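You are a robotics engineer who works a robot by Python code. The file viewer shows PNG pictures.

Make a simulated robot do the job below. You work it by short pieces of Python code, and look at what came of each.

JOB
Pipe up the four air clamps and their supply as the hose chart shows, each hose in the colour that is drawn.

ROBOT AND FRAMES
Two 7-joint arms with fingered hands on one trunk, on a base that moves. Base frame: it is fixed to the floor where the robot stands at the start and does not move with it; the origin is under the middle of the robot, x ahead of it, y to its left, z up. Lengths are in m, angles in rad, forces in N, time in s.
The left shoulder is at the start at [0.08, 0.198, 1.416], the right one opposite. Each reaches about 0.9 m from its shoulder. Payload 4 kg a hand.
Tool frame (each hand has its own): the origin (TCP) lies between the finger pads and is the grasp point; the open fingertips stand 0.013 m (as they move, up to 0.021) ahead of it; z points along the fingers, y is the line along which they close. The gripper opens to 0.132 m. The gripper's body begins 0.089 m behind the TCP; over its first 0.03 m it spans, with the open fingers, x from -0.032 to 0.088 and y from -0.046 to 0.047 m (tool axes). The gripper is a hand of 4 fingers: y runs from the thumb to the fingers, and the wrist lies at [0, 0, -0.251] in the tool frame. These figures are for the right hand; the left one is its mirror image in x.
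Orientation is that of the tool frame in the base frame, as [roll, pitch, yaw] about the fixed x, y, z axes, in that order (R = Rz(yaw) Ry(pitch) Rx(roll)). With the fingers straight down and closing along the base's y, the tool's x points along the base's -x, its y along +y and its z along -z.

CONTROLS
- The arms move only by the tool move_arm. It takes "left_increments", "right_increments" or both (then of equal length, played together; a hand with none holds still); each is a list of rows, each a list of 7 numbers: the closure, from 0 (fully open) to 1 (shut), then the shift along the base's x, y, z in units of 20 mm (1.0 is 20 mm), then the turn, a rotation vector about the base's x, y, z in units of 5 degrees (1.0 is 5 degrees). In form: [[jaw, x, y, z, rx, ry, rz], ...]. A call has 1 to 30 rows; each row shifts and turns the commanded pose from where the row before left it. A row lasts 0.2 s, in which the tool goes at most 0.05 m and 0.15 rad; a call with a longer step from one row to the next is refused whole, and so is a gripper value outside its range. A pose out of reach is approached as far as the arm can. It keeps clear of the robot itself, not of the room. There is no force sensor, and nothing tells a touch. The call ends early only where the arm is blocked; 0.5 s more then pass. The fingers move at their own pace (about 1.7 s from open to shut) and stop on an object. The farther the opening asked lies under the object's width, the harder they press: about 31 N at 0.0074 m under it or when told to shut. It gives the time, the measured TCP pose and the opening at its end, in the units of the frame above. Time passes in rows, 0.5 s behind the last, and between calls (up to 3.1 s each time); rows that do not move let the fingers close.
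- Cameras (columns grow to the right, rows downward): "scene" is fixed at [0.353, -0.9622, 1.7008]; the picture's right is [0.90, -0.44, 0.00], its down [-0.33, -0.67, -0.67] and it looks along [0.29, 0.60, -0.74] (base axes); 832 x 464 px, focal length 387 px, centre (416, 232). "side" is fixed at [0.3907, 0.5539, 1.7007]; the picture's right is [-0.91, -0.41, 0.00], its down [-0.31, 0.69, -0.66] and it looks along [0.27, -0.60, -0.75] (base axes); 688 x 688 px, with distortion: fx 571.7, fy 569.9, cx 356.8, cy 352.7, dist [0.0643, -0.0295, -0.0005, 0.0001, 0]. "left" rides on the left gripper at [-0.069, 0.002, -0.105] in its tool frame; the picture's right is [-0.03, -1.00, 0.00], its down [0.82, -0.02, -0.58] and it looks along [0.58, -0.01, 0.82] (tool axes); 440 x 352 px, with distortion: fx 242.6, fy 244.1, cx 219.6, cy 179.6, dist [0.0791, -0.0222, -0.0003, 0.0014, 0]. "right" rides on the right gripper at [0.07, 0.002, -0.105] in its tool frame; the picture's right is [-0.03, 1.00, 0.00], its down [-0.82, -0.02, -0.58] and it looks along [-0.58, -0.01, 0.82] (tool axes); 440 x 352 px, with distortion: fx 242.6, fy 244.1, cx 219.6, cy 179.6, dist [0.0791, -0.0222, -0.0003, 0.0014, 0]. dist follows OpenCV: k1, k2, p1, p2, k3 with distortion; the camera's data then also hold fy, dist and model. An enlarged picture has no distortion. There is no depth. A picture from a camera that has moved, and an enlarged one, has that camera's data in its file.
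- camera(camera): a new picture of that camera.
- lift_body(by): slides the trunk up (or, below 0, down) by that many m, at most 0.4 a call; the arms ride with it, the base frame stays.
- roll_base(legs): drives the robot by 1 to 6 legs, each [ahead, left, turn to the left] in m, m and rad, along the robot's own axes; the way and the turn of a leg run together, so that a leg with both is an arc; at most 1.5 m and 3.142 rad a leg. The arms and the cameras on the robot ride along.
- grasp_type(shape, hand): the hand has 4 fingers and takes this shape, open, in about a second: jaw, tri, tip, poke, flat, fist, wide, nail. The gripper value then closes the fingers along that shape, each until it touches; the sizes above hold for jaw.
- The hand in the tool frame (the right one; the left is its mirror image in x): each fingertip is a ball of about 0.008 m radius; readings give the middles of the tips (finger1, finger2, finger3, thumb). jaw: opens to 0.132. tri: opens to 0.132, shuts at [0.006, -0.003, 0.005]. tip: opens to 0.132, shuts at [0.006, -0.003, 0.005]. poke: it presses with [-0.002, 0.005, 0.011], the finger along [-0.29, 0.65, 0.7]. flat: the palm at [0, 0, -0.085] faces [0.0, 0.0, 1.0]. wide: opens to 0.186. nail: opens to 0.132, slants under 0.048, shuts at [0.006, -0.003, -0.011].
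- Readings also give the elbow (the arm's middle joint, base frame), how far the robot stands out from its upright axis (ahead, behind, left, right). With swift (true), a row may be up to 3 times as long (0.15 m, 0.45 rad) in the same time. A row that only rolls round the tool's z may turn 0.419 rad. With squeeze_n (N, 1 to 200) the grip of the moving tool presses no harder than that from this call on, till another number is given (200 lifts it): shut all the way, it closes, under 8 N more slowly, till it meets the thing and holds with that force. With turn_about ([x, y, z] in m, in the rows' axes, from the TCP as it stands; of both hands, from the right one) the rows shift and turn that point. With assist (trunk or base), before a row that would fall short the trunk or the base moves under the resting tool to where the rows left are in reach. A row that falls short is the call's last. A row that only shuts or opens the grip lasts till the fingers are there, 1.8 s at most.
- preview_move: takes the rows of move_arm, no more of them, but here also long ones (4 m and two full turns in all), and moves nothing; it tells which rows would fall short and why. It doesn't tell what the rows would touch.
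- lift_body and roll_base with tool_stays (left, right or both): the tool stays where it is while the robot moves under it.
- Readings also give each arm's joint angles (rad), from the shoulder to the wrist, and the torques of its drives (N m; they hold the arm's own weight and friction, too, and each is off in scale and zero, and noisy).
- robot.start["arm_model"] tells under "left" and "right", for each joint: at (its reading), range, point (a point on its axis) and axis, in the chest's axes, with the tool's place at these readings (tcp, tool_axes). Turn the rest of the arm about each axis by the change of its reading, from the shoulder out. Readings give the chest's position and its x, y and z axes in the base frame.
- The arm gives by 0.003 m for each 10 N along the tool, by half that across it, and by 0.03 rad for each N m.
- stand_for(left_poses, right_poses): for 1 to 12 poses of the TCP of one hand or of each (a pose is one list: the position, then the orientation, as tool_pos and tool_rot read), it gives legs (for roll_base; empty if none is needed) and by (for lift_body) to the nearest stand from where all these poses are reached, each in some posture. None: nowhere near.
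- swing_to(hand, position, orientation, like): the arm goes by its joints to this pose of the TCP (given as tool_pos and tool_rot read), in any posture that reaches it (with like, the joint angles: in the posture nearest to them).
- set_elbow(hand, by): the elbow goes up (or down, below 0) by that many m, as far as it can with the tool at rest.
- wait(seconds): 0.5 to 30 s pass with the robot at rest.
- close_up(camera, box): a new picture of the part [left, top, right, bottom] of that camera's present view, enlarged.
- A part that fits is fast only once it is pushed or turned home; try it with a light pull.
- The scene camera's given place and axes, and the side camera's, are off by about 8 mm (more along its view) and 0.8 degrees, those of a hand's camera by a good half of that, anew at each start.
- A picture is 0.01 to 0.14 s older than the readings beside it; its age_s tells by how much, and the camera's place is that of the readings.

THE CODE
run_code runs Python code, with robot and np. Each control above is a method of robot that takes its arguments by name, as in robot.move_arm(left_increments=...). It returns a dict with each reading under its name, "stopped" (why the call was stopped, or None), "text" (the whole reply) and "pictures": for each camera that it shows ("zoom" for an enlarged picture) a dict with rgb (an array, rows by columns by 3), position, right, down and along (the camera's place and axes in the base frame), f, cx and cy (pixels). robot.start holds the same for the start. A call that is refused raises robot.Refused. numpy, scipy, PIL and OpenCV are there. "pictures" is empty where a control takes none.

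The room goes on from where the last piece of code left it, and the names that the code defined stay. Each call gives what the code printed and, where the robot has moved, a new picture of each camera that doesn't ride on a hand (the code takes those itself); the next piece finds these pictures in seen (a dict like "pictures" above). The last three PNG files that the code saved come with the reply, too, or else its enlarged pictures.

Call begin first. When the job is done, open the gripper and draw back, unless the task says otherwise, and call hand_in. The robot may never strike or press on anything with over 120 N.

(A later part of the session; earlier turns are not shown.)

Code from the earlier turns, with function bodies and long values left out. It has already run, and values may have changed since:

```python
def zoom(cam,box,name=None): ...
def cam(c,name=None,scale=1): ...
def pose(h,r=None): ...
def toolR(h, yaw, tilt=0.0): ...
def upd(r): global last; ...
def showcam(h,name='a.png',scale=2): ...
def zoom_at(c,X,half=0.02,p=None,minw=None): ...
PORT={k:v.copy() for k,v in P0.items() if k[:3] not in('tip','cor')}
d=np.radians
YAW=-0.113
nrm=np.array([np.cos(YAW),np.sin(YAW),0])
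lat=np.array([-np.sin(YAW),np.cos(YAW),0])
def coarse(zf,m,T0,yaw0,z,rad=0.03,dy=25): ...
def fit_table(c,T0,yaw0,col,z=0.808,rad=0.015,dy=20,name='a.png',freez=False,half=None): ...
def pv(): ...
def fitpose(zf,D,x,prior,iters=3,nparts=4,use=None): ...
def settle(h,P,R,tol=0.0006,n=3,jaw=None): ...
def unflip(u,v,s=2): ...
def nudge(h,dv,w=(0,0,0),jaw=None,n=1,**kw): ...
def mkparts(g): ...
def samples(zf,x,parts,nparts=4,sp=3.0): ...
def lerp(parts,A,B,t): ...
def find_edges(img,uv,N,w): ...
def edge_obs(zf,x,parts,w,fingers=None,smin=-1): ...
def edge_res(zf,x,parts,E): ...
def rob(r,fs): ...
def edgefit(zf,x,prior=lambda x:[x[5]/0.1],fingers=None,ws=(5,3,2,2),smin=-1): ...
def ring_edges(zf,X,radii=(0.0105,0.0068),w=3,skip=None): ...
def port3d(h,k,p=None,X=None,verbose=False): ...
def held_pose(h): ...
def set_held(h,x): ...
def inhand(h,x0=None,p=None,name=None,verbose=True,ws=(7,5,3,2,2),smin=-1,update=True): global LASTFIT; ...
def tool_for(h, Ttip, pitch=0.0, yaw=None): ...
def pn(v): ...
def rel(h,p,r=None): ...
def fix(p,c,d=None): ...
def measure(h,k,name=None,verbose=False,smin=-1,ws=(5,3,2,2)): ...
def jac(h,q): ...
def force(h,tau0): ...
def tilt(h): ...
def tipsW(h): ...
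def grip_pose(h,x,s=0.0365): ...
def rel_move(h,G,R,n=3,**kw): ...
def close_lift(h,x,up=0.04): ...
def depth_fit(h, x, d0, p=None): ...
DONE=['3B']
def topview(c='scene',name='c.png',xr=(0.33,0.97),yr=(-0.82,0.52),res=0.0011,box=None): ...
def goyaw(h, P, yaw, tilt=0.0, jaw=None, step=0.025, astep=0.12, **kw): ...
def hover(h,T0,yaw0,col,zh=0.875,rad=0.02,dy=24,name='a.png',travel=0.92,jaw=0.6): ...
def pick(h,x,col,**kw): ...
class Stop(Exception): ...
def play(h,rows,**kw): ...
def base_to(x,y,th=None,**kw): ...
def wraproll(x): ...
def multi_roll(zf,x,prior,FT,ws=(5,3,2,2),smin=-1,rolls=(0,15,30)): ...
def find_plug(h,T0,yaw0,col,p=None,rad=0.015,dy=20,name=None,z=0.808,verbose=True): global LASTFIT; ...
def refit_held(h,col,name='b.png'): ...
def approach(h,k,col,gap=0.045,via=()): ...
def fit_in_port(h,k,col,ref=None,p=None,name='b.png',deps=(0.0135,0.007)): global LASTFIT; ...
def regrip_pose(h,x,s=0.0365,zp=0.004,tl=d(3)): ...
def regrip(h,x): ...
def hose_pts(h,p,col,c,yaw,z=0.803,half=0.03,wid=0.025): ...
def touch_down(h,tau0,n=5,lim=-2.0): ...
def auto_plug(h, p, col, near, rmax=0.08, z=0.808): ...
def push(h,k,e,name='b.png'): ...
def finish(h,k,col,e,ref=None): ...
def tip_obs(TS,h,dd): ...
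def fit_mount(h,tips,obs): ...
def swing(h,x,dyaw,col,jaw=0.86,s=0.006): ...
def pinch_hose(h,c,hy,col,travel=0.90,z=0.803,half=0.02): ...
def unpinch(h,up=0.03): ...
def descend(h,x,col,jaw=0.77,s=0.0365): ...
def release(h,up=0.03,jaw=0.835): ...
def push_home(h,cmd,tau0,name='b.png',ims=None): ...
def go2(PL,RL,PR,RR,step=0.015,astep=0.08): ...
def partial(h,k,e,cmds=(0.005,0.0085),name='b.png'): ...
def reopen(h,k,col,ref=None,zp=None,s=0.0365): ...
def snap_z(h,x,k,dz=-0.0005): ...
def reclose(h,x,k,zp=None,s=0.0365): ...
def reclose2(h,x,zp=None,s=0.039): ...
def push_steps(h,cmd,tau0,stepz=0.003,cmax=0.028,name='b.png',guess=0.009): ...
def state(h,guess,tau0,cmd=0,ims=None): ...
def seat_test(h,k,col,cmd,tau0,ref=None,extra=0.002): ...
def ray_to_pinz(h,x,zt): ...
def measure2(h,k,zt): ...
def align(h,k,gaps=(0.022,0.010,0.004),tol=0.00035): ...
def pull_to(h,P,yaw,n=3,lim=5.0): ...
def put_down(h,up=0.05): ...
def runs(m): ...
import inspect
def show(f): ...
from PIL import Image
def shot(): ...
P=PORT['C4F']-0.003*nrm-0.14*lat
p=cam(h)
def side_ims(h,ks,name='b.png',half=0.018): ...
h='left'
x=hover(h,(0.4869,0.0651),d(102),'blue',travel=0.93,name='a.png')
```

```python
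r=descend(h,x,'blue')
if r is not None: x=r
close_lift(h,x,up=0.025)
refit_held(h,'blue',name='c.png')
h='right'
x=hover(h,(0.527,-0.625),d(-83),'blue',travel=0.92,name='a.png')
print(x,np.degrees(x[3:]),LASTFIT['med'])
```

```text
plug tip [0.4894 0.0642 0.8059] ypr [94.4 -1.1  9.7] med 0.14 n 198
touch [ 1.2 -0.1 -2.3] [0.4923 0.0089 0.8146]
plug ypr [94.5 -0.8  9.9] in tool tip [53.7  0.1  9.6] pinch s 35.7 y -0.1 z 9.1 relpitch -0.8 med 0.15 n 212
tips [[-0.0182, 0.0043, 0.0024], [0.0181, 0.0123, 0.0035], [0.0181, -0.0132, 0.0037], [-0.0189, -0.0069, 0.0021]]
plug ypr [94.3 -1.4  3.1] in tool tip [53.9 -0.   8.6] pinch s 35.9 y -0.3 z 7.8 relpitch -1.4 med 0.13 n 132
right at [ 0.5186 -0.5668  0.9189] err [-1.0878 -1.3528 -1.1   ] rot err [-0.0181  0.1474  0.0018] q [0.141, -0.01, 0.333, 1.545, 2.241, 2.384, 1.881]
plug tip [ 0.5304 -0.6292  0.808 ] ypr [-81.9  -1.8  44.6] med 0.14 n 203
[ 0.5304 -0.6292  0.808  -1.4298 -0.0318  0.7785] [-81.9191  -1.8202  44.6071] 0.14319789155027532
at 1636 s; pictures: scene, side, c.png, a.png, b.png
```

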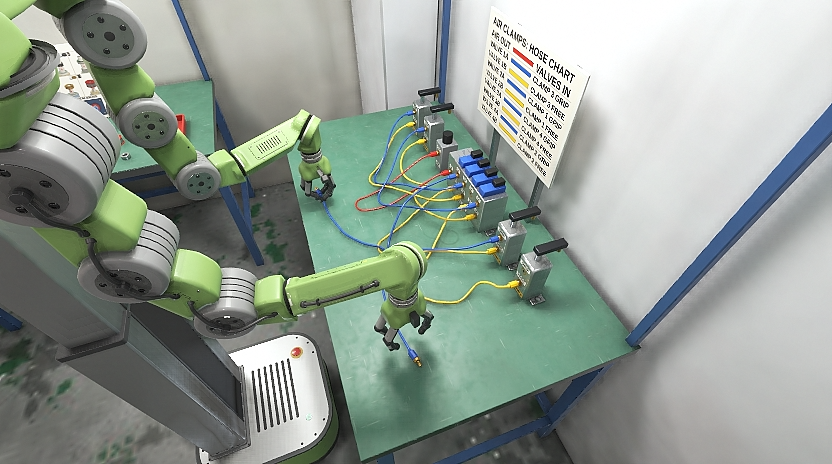

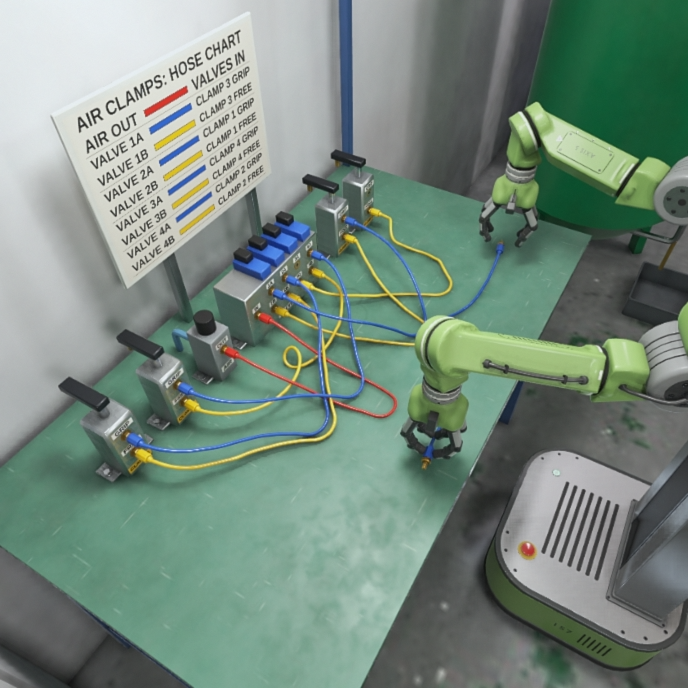

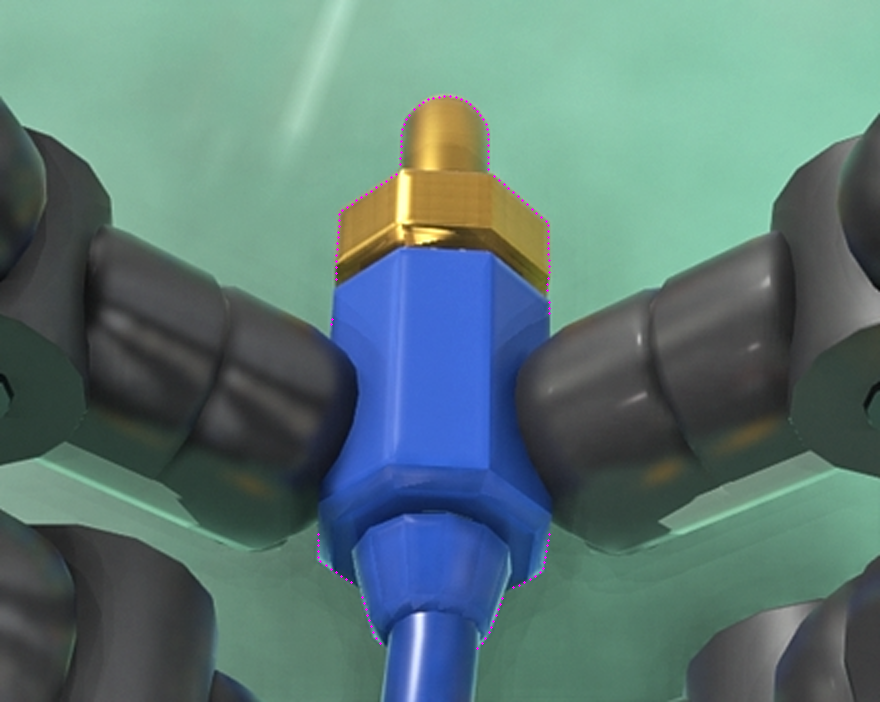

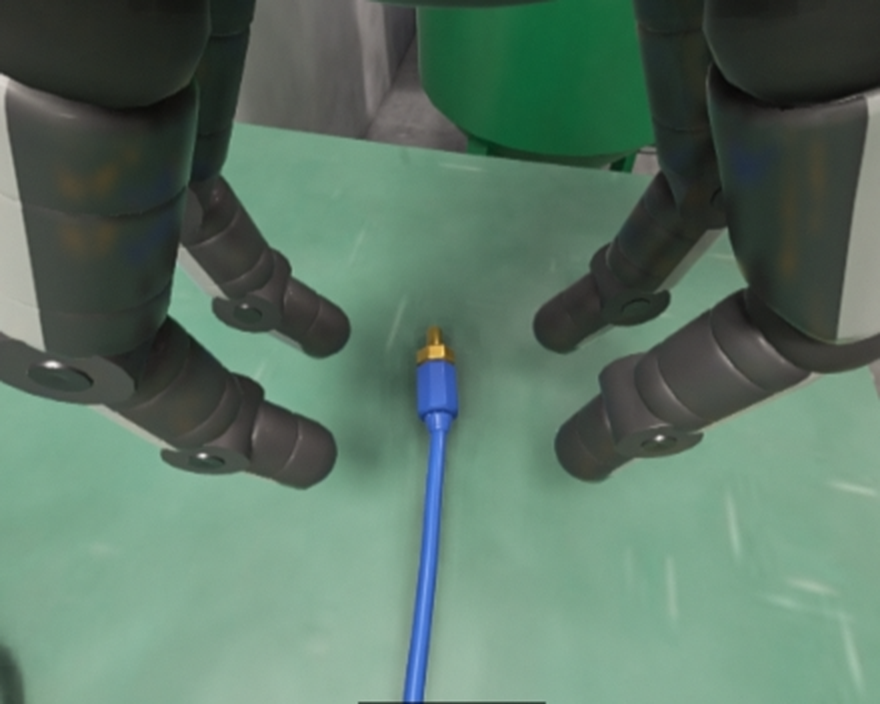

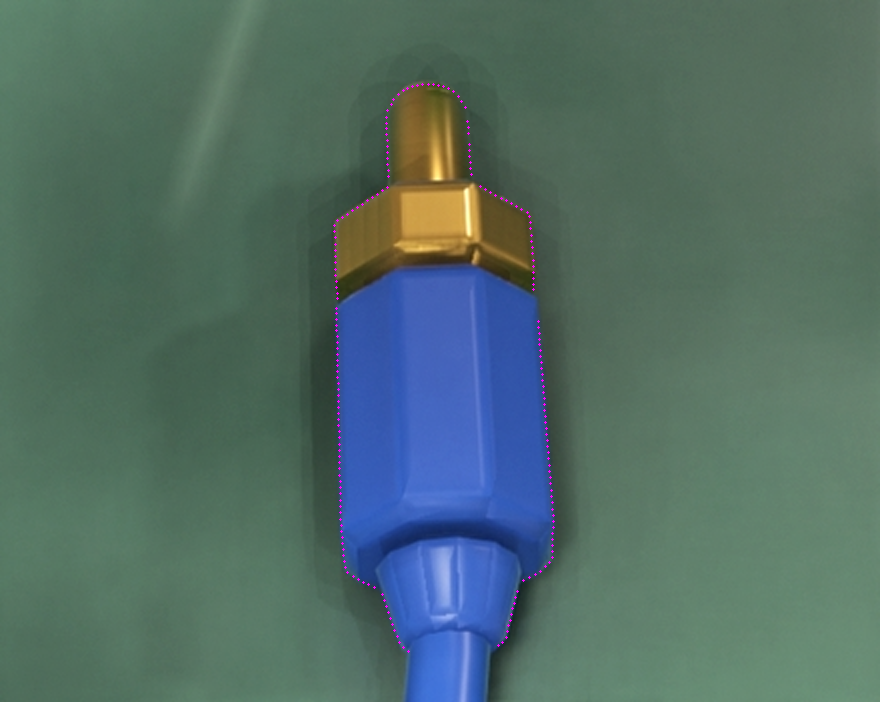

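```python
r=descend(h,x,'blue')
if r is not None: x=r
close_lift(h,x,up=0.025)
refit_held(h,'blue',name='c.png')
print(pose('left')[0],pose('right')[0])
```

```text
plug tip [ 0.5287 -0.629   0.8074] ypr [-81.8  -1.5   0.3] med 0.15 n 200
touch [ 0.2 -0.6 -3.5] [ 0.5222 -0.5746  0.814 ]
plug ypr [-81.8  -1.2   0.6] in tool tip [-53.8  -0.4   7.5] pinch s 35.9 y -0.3 z 6.7 relpitch -1.3 med 0.16 n 209
tips [[0.0176, 0.0059, 0.0021], [-0.0176, 0.0108, 0.0037], [-0.0179, -0.0134, 0.0036], [0.0193, -0.0101, 0.0031]]
plug ypr [-81.7  -1.9   1.4] in tool tip [-53.8  -1.2   6.3] pinch s 35.9 y -1.3 z 5.1 relpitch -1.8 med 0.24 n 132
[0.4945 0.0085 0.8403] [ 0.5221 -0.5748  0.8379]
at 1648 s; pictures: scene, side, b.png, c.png
```

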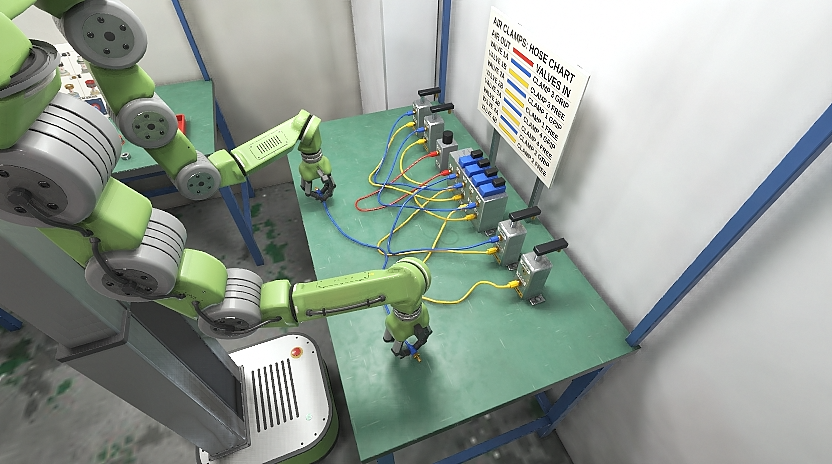

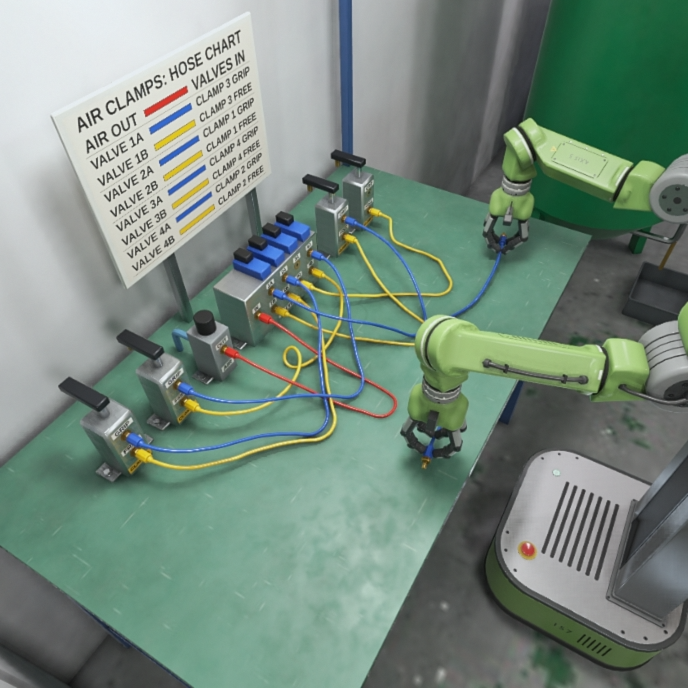

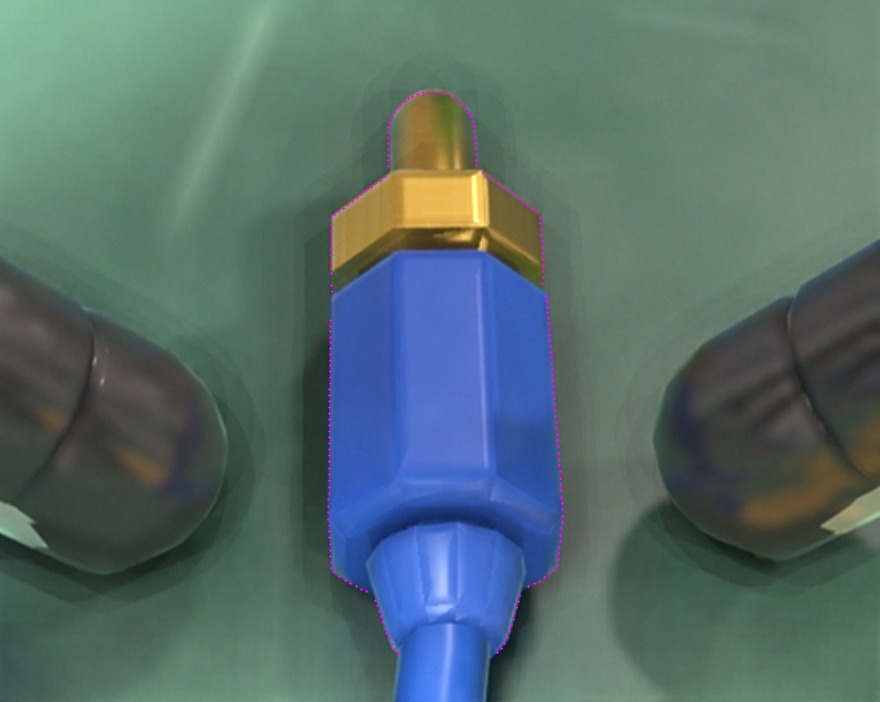

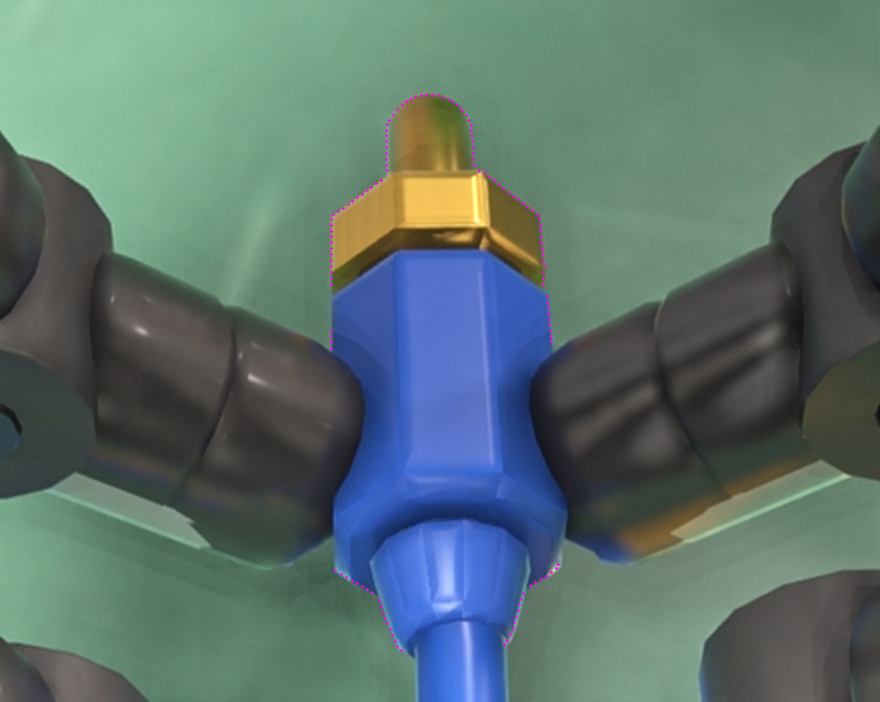

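```python
go2(np.array([0.495,0.005,0.90]),toolR('left',d(92)),np.array([0.505,-0.572,0.90]),toolR('right',d(-86)),step=0.01)
go2(np.array([0.51,-0.015,0.96]),toolR('left',d(80)),np.array([0.505,-0.555,0.96]),toolR('right',d(-82)),step=0.01)
zoom('scene',(290,150,560,380),'z.png')
```

```text
[0.4939 0.0057 0.8988] [ 0.5057 -0.5719  0.9019]
[ 0.5108 -0.0162  0.9609] [ 0.5052 -0.5555  0.9577]
at 1652 s; pictures: scene, side, z.png
```

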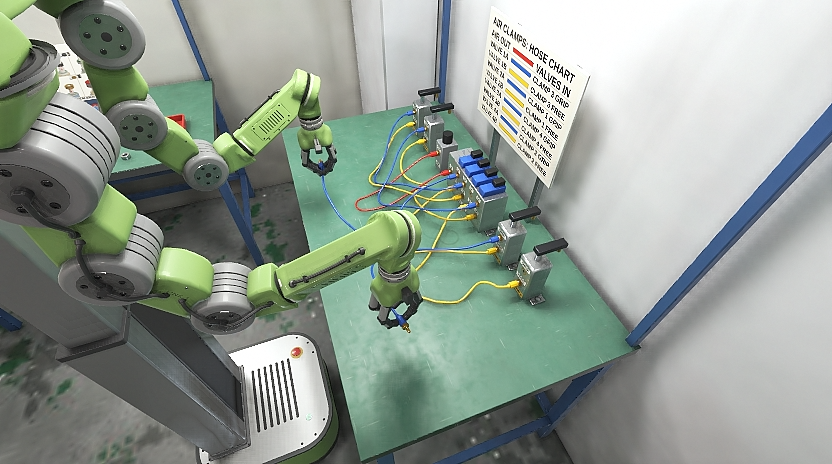

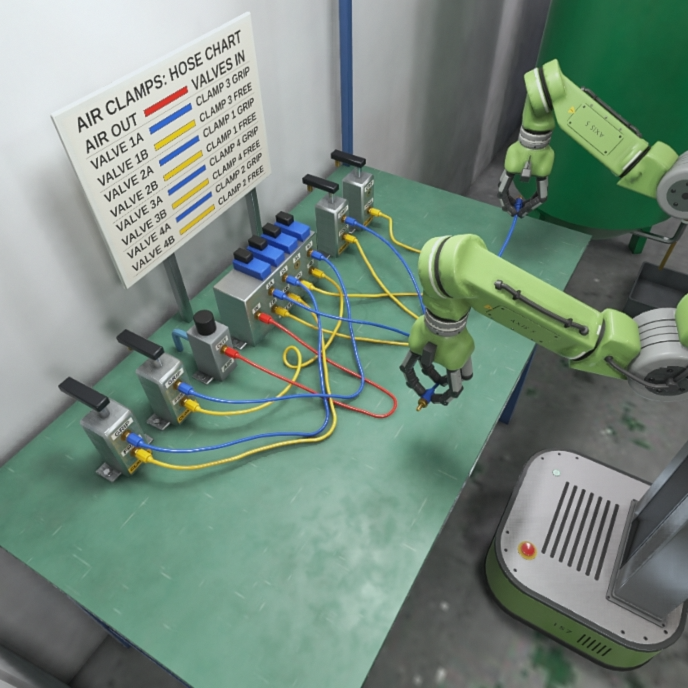

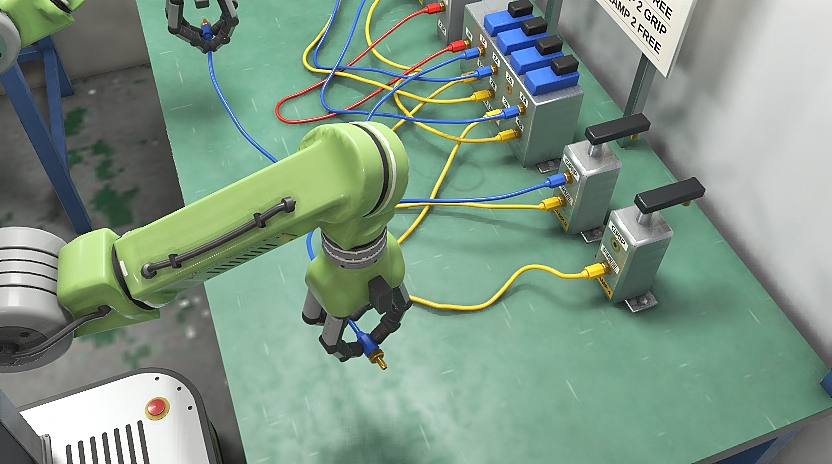

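```python
go2(np.array([0.53,-0.05,0.965]),toolR('left',d(50)),np.array([0.515,-0.54,0.965]),toolR('right',d(-60)),step=0.01)
go2(np.array([0.56,-0.08,0.965]),toolR('left',d(15)),np.array([0.53,-0.53,0.965]),toolR('right',d(-28)),step=0.01)
zoom('scene',(290,150,560,380),'z.png')
zoom('side',(330,160,600,460),'c.png')
```

```text
[ 0.5295 -0.049   0.9649] [ 0.5149 -0.5407  0.9665]
[ 0.5603 -0.0799  0.9646] [ 0.5308 -0.5299  0.9652]
at 1656 s; pictures: scene, side, z.png, c.png
```

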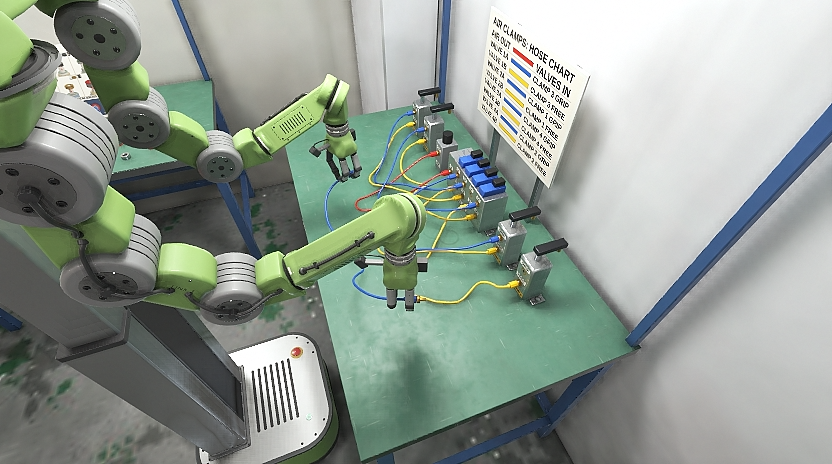

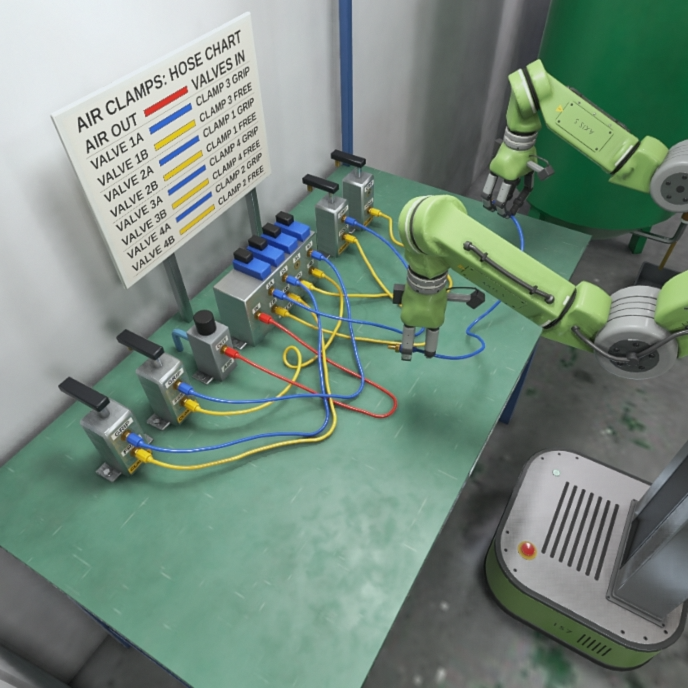

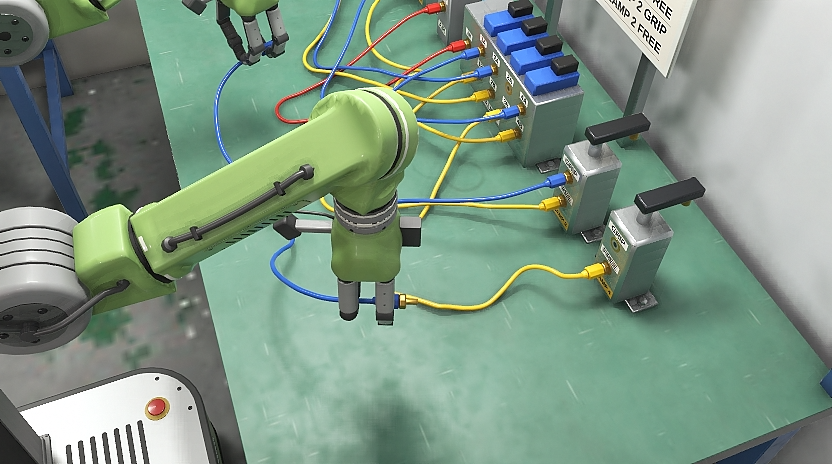

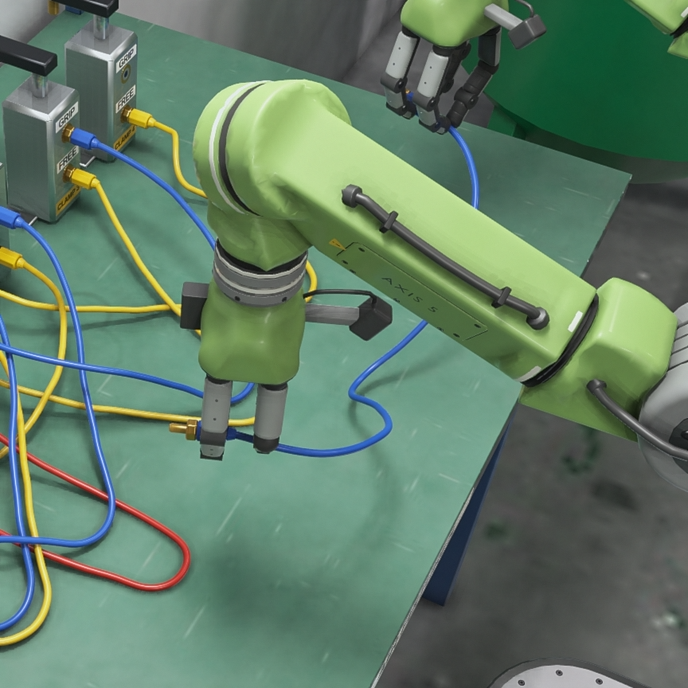

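```python
go2(np.array([0.59,-0.13,0.965]),toolR('left',YAW),np.array([0.55,-0.53,0.965]),toolR('right',YAW),step=0.01)
go2(np.array([0.60,-0.20,0.965]),toolR('left',YAW),np.array([0.565,-0.53,0.965]),toolR('right',YAW),step=0.01)
zoom('scene',(290,150,560,380),'z.png')
zoom('side',(330,160,600,460),'c.png')
```

```text
[ 0.5905 -0.1303  0.9655] [ 0.549  -0.5307  0.9651]
[ 0.5975 -0.199   0.9636] [ 0.5665 -0.5297  0.9654]
at 1660 s; pictures: scene, side, z.png, c.png
```

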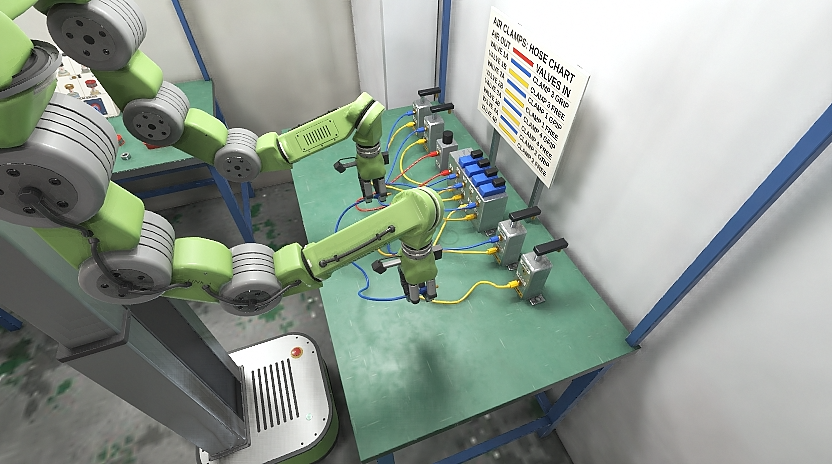

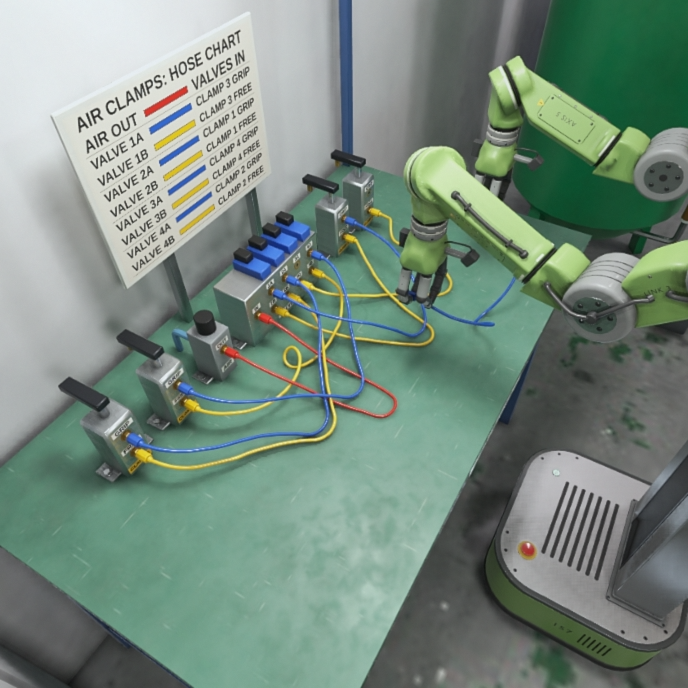

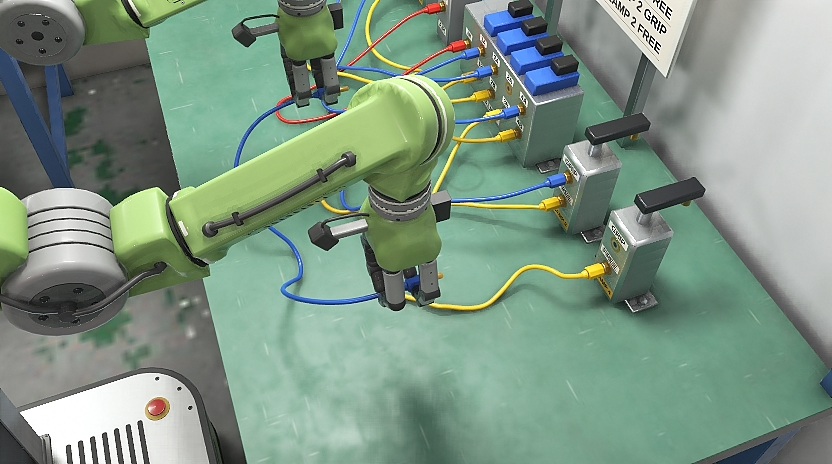

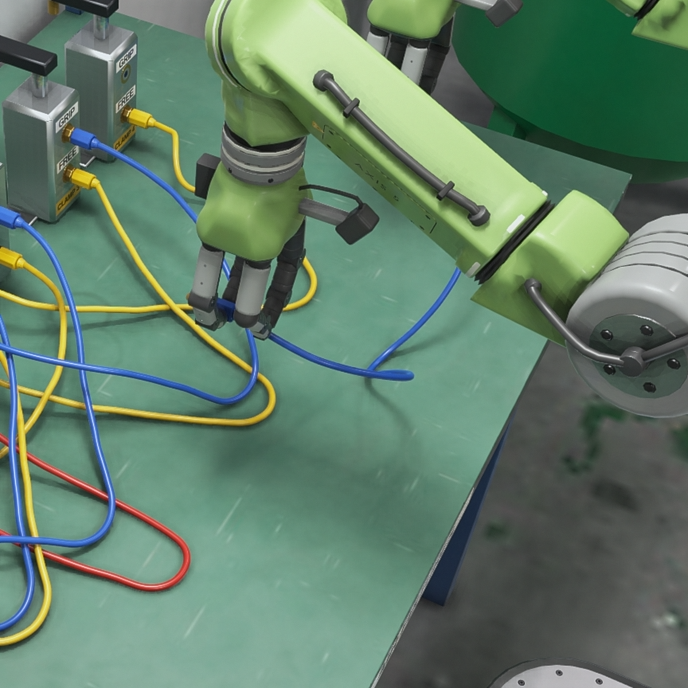

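```python
go2(np.array([0.60,-0.21,0.945]),toolR('left',YAW),np.array([0.565,-0.53,0.945]),toolR('right',YAW),step=0.01)
base_to(0.17,-0.28)
zoom('scene',(290,150,560,380),'z.png')
zoom('side',(330,160,600,460),'c.png')
```

```text
[ 0.6003 -0.21    0.9454] [ 0.5633 -0.5293  0.9437]
base [0.1687, -0.2785, -0.092] L [0.6924, -0.2192, 0.944] R [0.6577, -0.5382, 0.9426]
at 1663 s; pictures: scene, side, z.png, c.png
```

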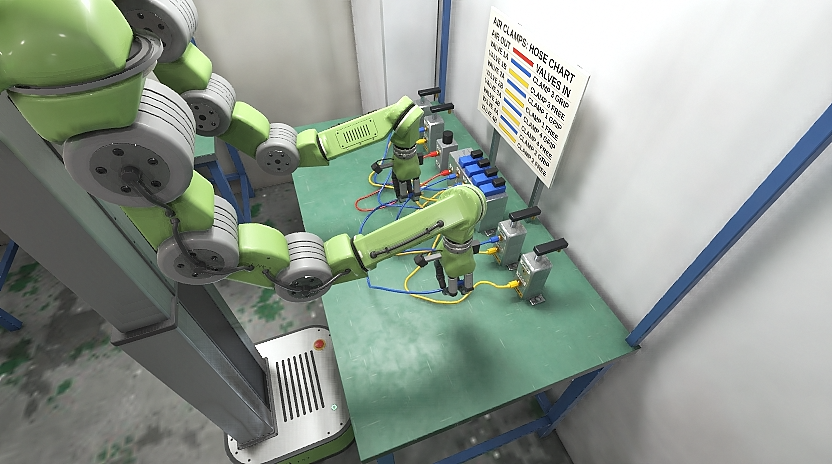

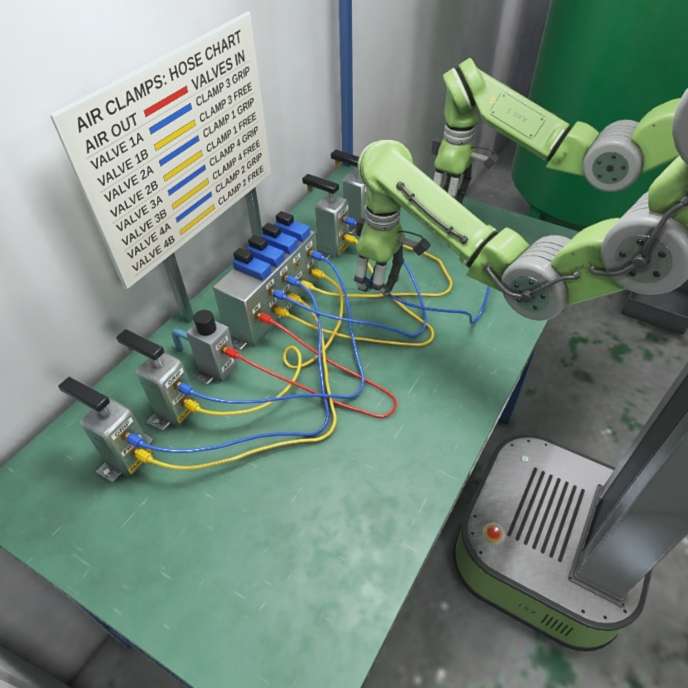

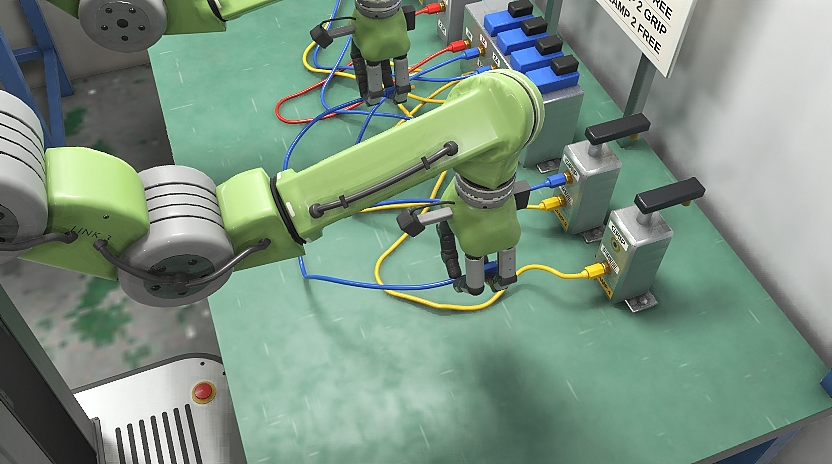

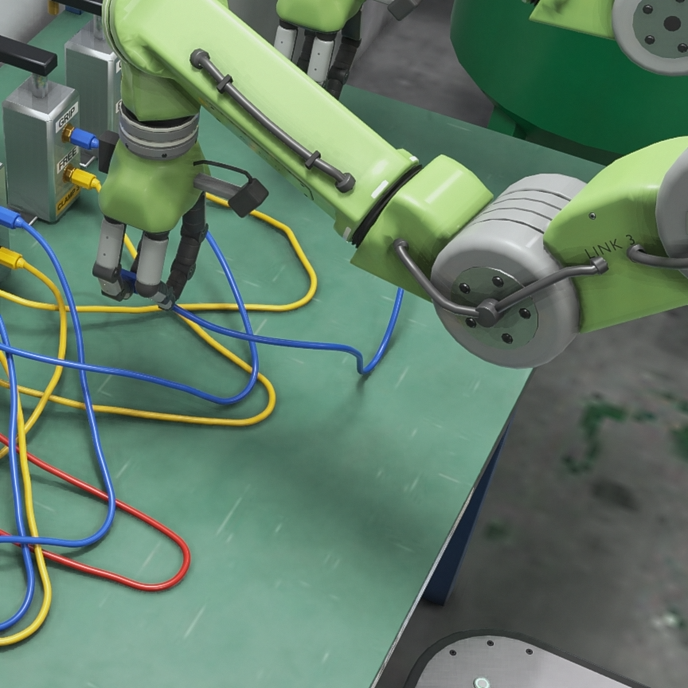

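```python
base_to(0.27,-0.30,tool_stays='both')
PL=PORT['3A']-0.135*nrm; PL[2]=0.94
PR=PORT['C4G']-0.135*nrm; PR[2]=0.925
go2(PL,toolR('left',YAW),PR,toolR('right',YAW),step=0.008)
refit_held('right','blue',name='a.png')
refit_held('left','blue',name='b.png')
showcam('left','c.png')
zoom('side',(280,160,560,460),'z.png')
```

```text
base [0.2676, -0.2995, -0.095] L [0.6888, -0.2188, 0.9482] R [0.6532, -0.5386, 0.947]
[ 0.758  -0.2404  0.9424] [ 0.7207 -0.5452  0.9275]
plug ypr [-6.3 -2.1 -0. ] in tool tip [-53.9  -1.2   6.6] pinch s 35.9 y -1.4 z 5.3 relpitch -2.1 med 0.21 n 128
plug ypr [-7.1 -2.   3.1] in tool tip [54.4  0.   9.3] pinch s 36.4 y -0.4 z 8.0 relpitch -2.0 med 0.25 n 132
at 1669 s; pictures: scene, side, b.png, c.png, z.png
```

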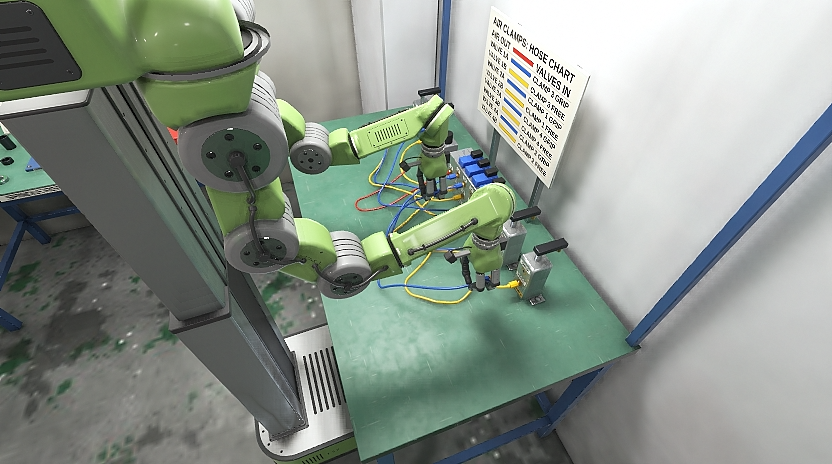

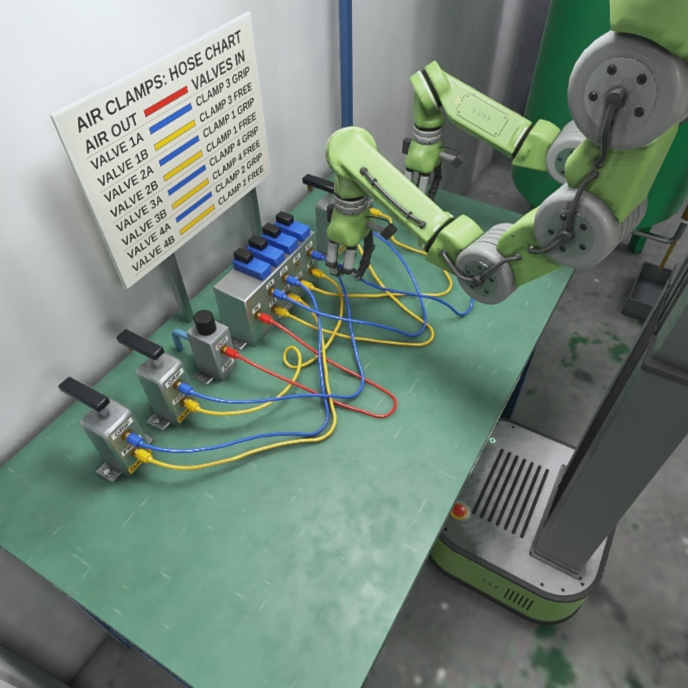

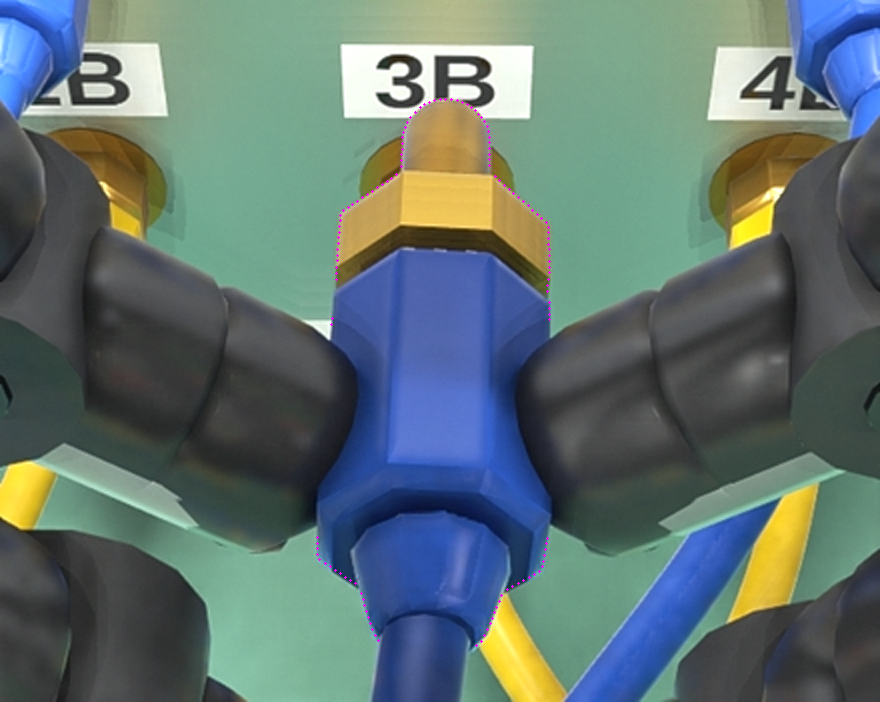

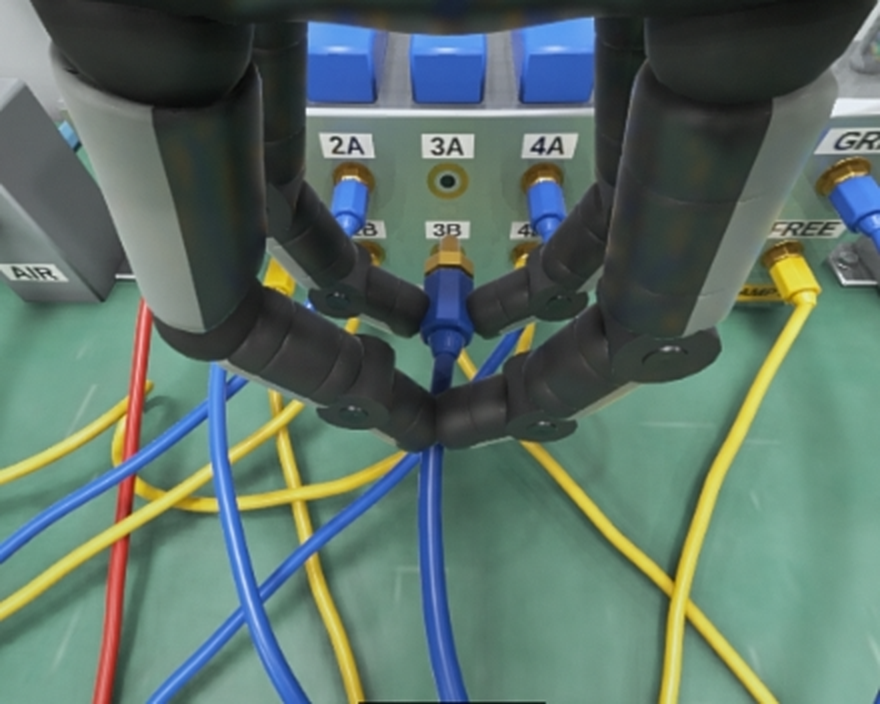

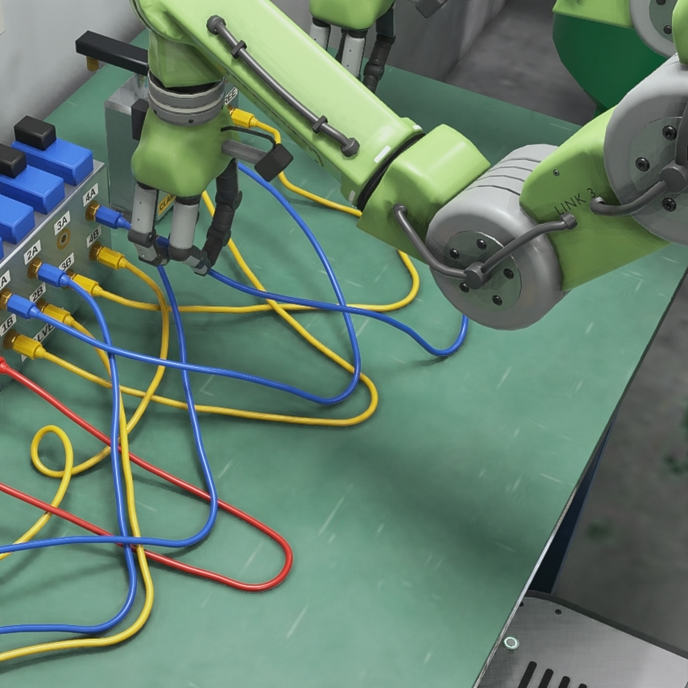

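```python
h='right';k='C4G'
x,X,e=approach(h,k,'blue',gap=0.04)
print(e)
showcam(h,'c.png')
```

```text
right at [ 0.7639 -0.5494  0.9021] err [ 1.4341 -0.6562 -0.794 ] rot err [ 0.2596 -0.0442  0.2644] q [0.009, 0.058, 0.405, 1.302, 2.405, 2.14, 0.843]
plug ypr [-6.1  0.3  0.9] in tool tip [-53.9  -1.1   6.6] pinch s 35.9 y -1.4 z 5.4 relpitch -1.9 med 0.16 n 130
C4G tip-port [-41.06  -0.9   -1.87] yaw 0.4 pitch 0.3 | pinch s 35.9 y -1.4 z 5.4 med 0.19 n 130 | port [-0.82  1.36  0.2 ] [95, 96]
C4G tip-port [-22.33  -0.3   -0.39] yaw 0.4 pitch -0.4 | pinch s 35.7 y -1.4 z 5.0 med 0.36 n 128 | port [-0.02  0.87  1.11] [96, 96]
C4G tip-port [-10.23   0.52  -0.21] yaw 0.2 pitch 0.6 | pinch s 36.1 y -1.4 z 5.6 med 0.28 n 128 | port [1.54 1.3  1.76] [85, 95]
C4G tip-port [-3.89 -0.14  0.29] yaw 0.1 pitch 0.4 | pinch s 36.0 y -1.3 z 5.5 med 0.19 n 131 | port [-0.18  0.22  0.22] [83, 77]
[-0.0039  0.0003  0.0003]
at 1675 s; pictures: scene, side, b.png, c.png
```

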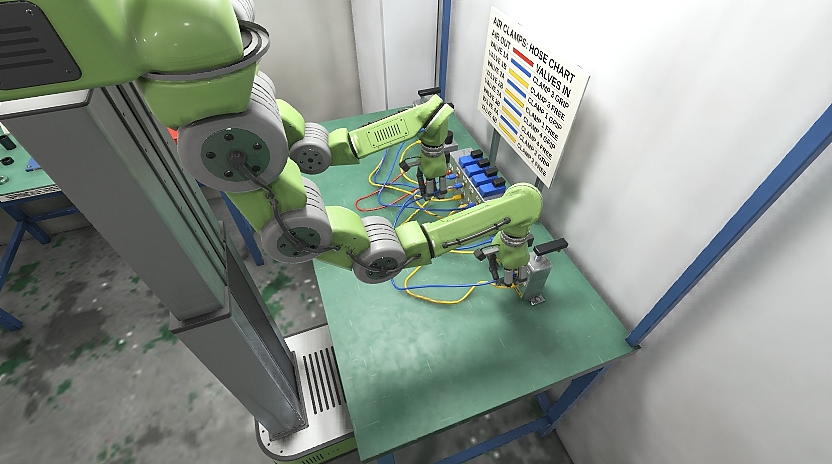

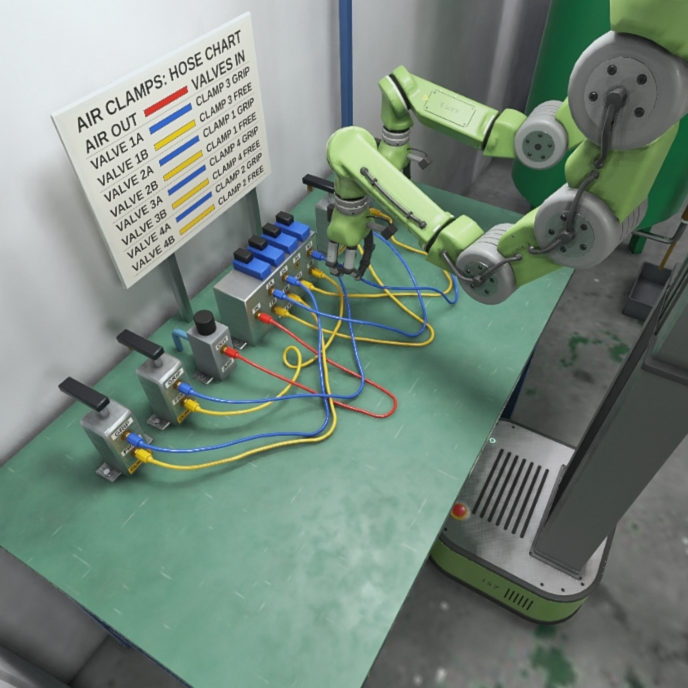

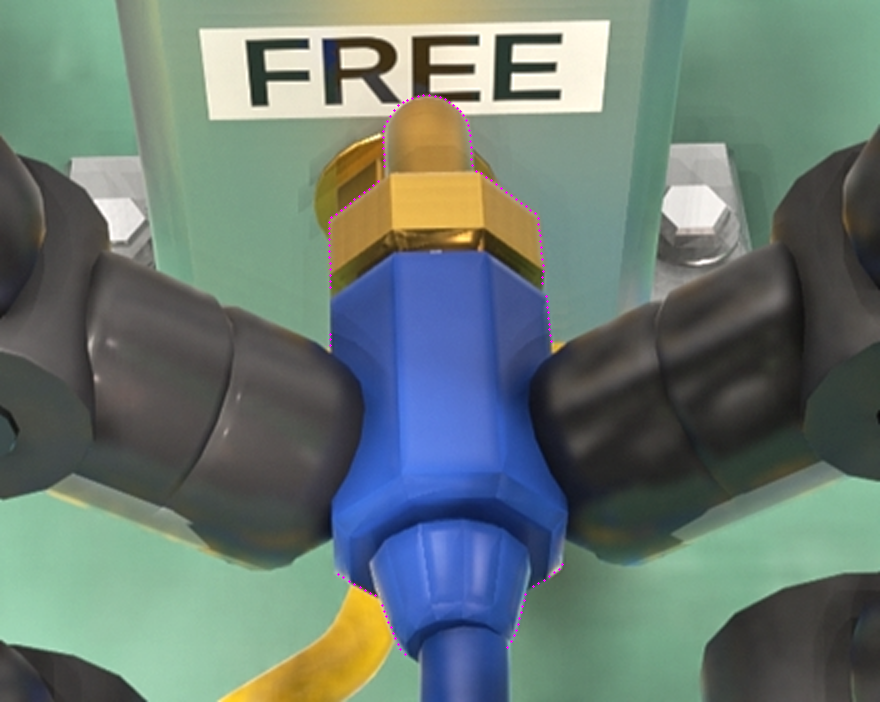

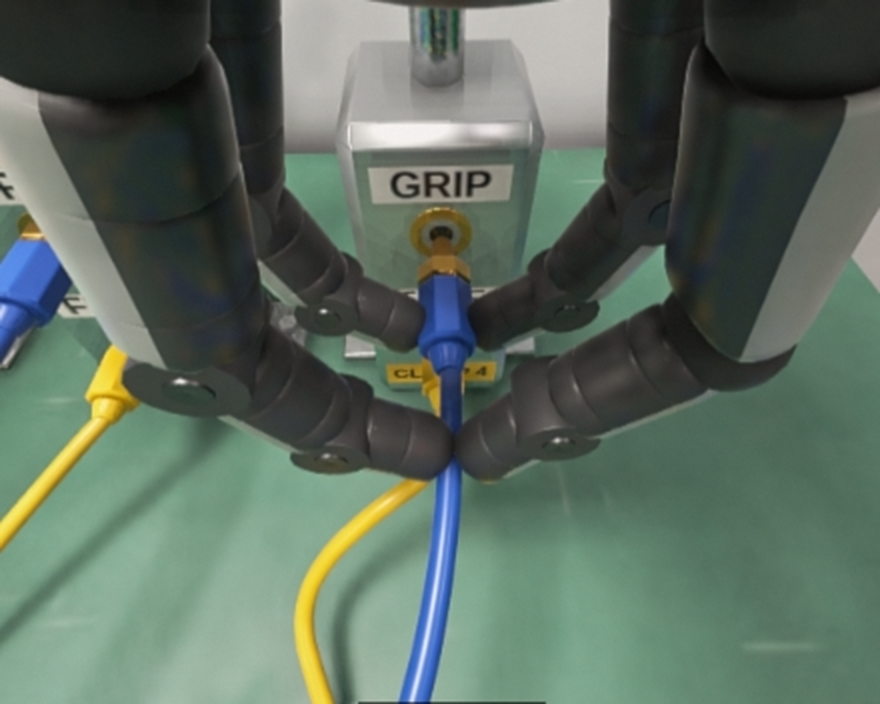

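```python
finish(h,k,'blue',e,ref=None)
print(DONE)
```

```text
cmd 5.0 depth 3.10 (sc 0.30) F [2.7 0.3 0.3] yaw -0.2 pitch 1.1 pinch s 35.8 z 5.3 med 0.16 n 95 
  cmd 16.5 depth 8.75 (sc 0.30) F [17.   0.9 -1.3] yaw -0.1 pitch 2.4 pinch s 35.3 z 5.3 med 0.31 n 97 
  cmd 19.5 depth 12.79 (sc 0.30) F [14.8  0.9 -1.8] yaw -0.2 pitch 1.3 pinch s 34.8 z 4.5 med 0.14 n 96 
  cmd 9.0 depth 13.17 (sc 0.30) F [-8.3 -1.2  2.6] yaw 0.5 pitch -0.9 pinch s 35.6 z 4.9 med 0.16 n 92 
C4G in port [14.1   1.76  2.13] yaw -0.2 pitch 2.8 roll 0.8 depth 14.01 sc 0.30 med 0.14 n 132
['3B', 'C4F', '1B', 'C3F', '4B', 'C2F', 'IN', 'OUT', 'C1F', '2B', 'C1G', '2A', 'C2G', '4A', 'C3G', '1A', 'C4G']
at 1687 s; pictures: scene, side, b.png, c.png, a.png
```

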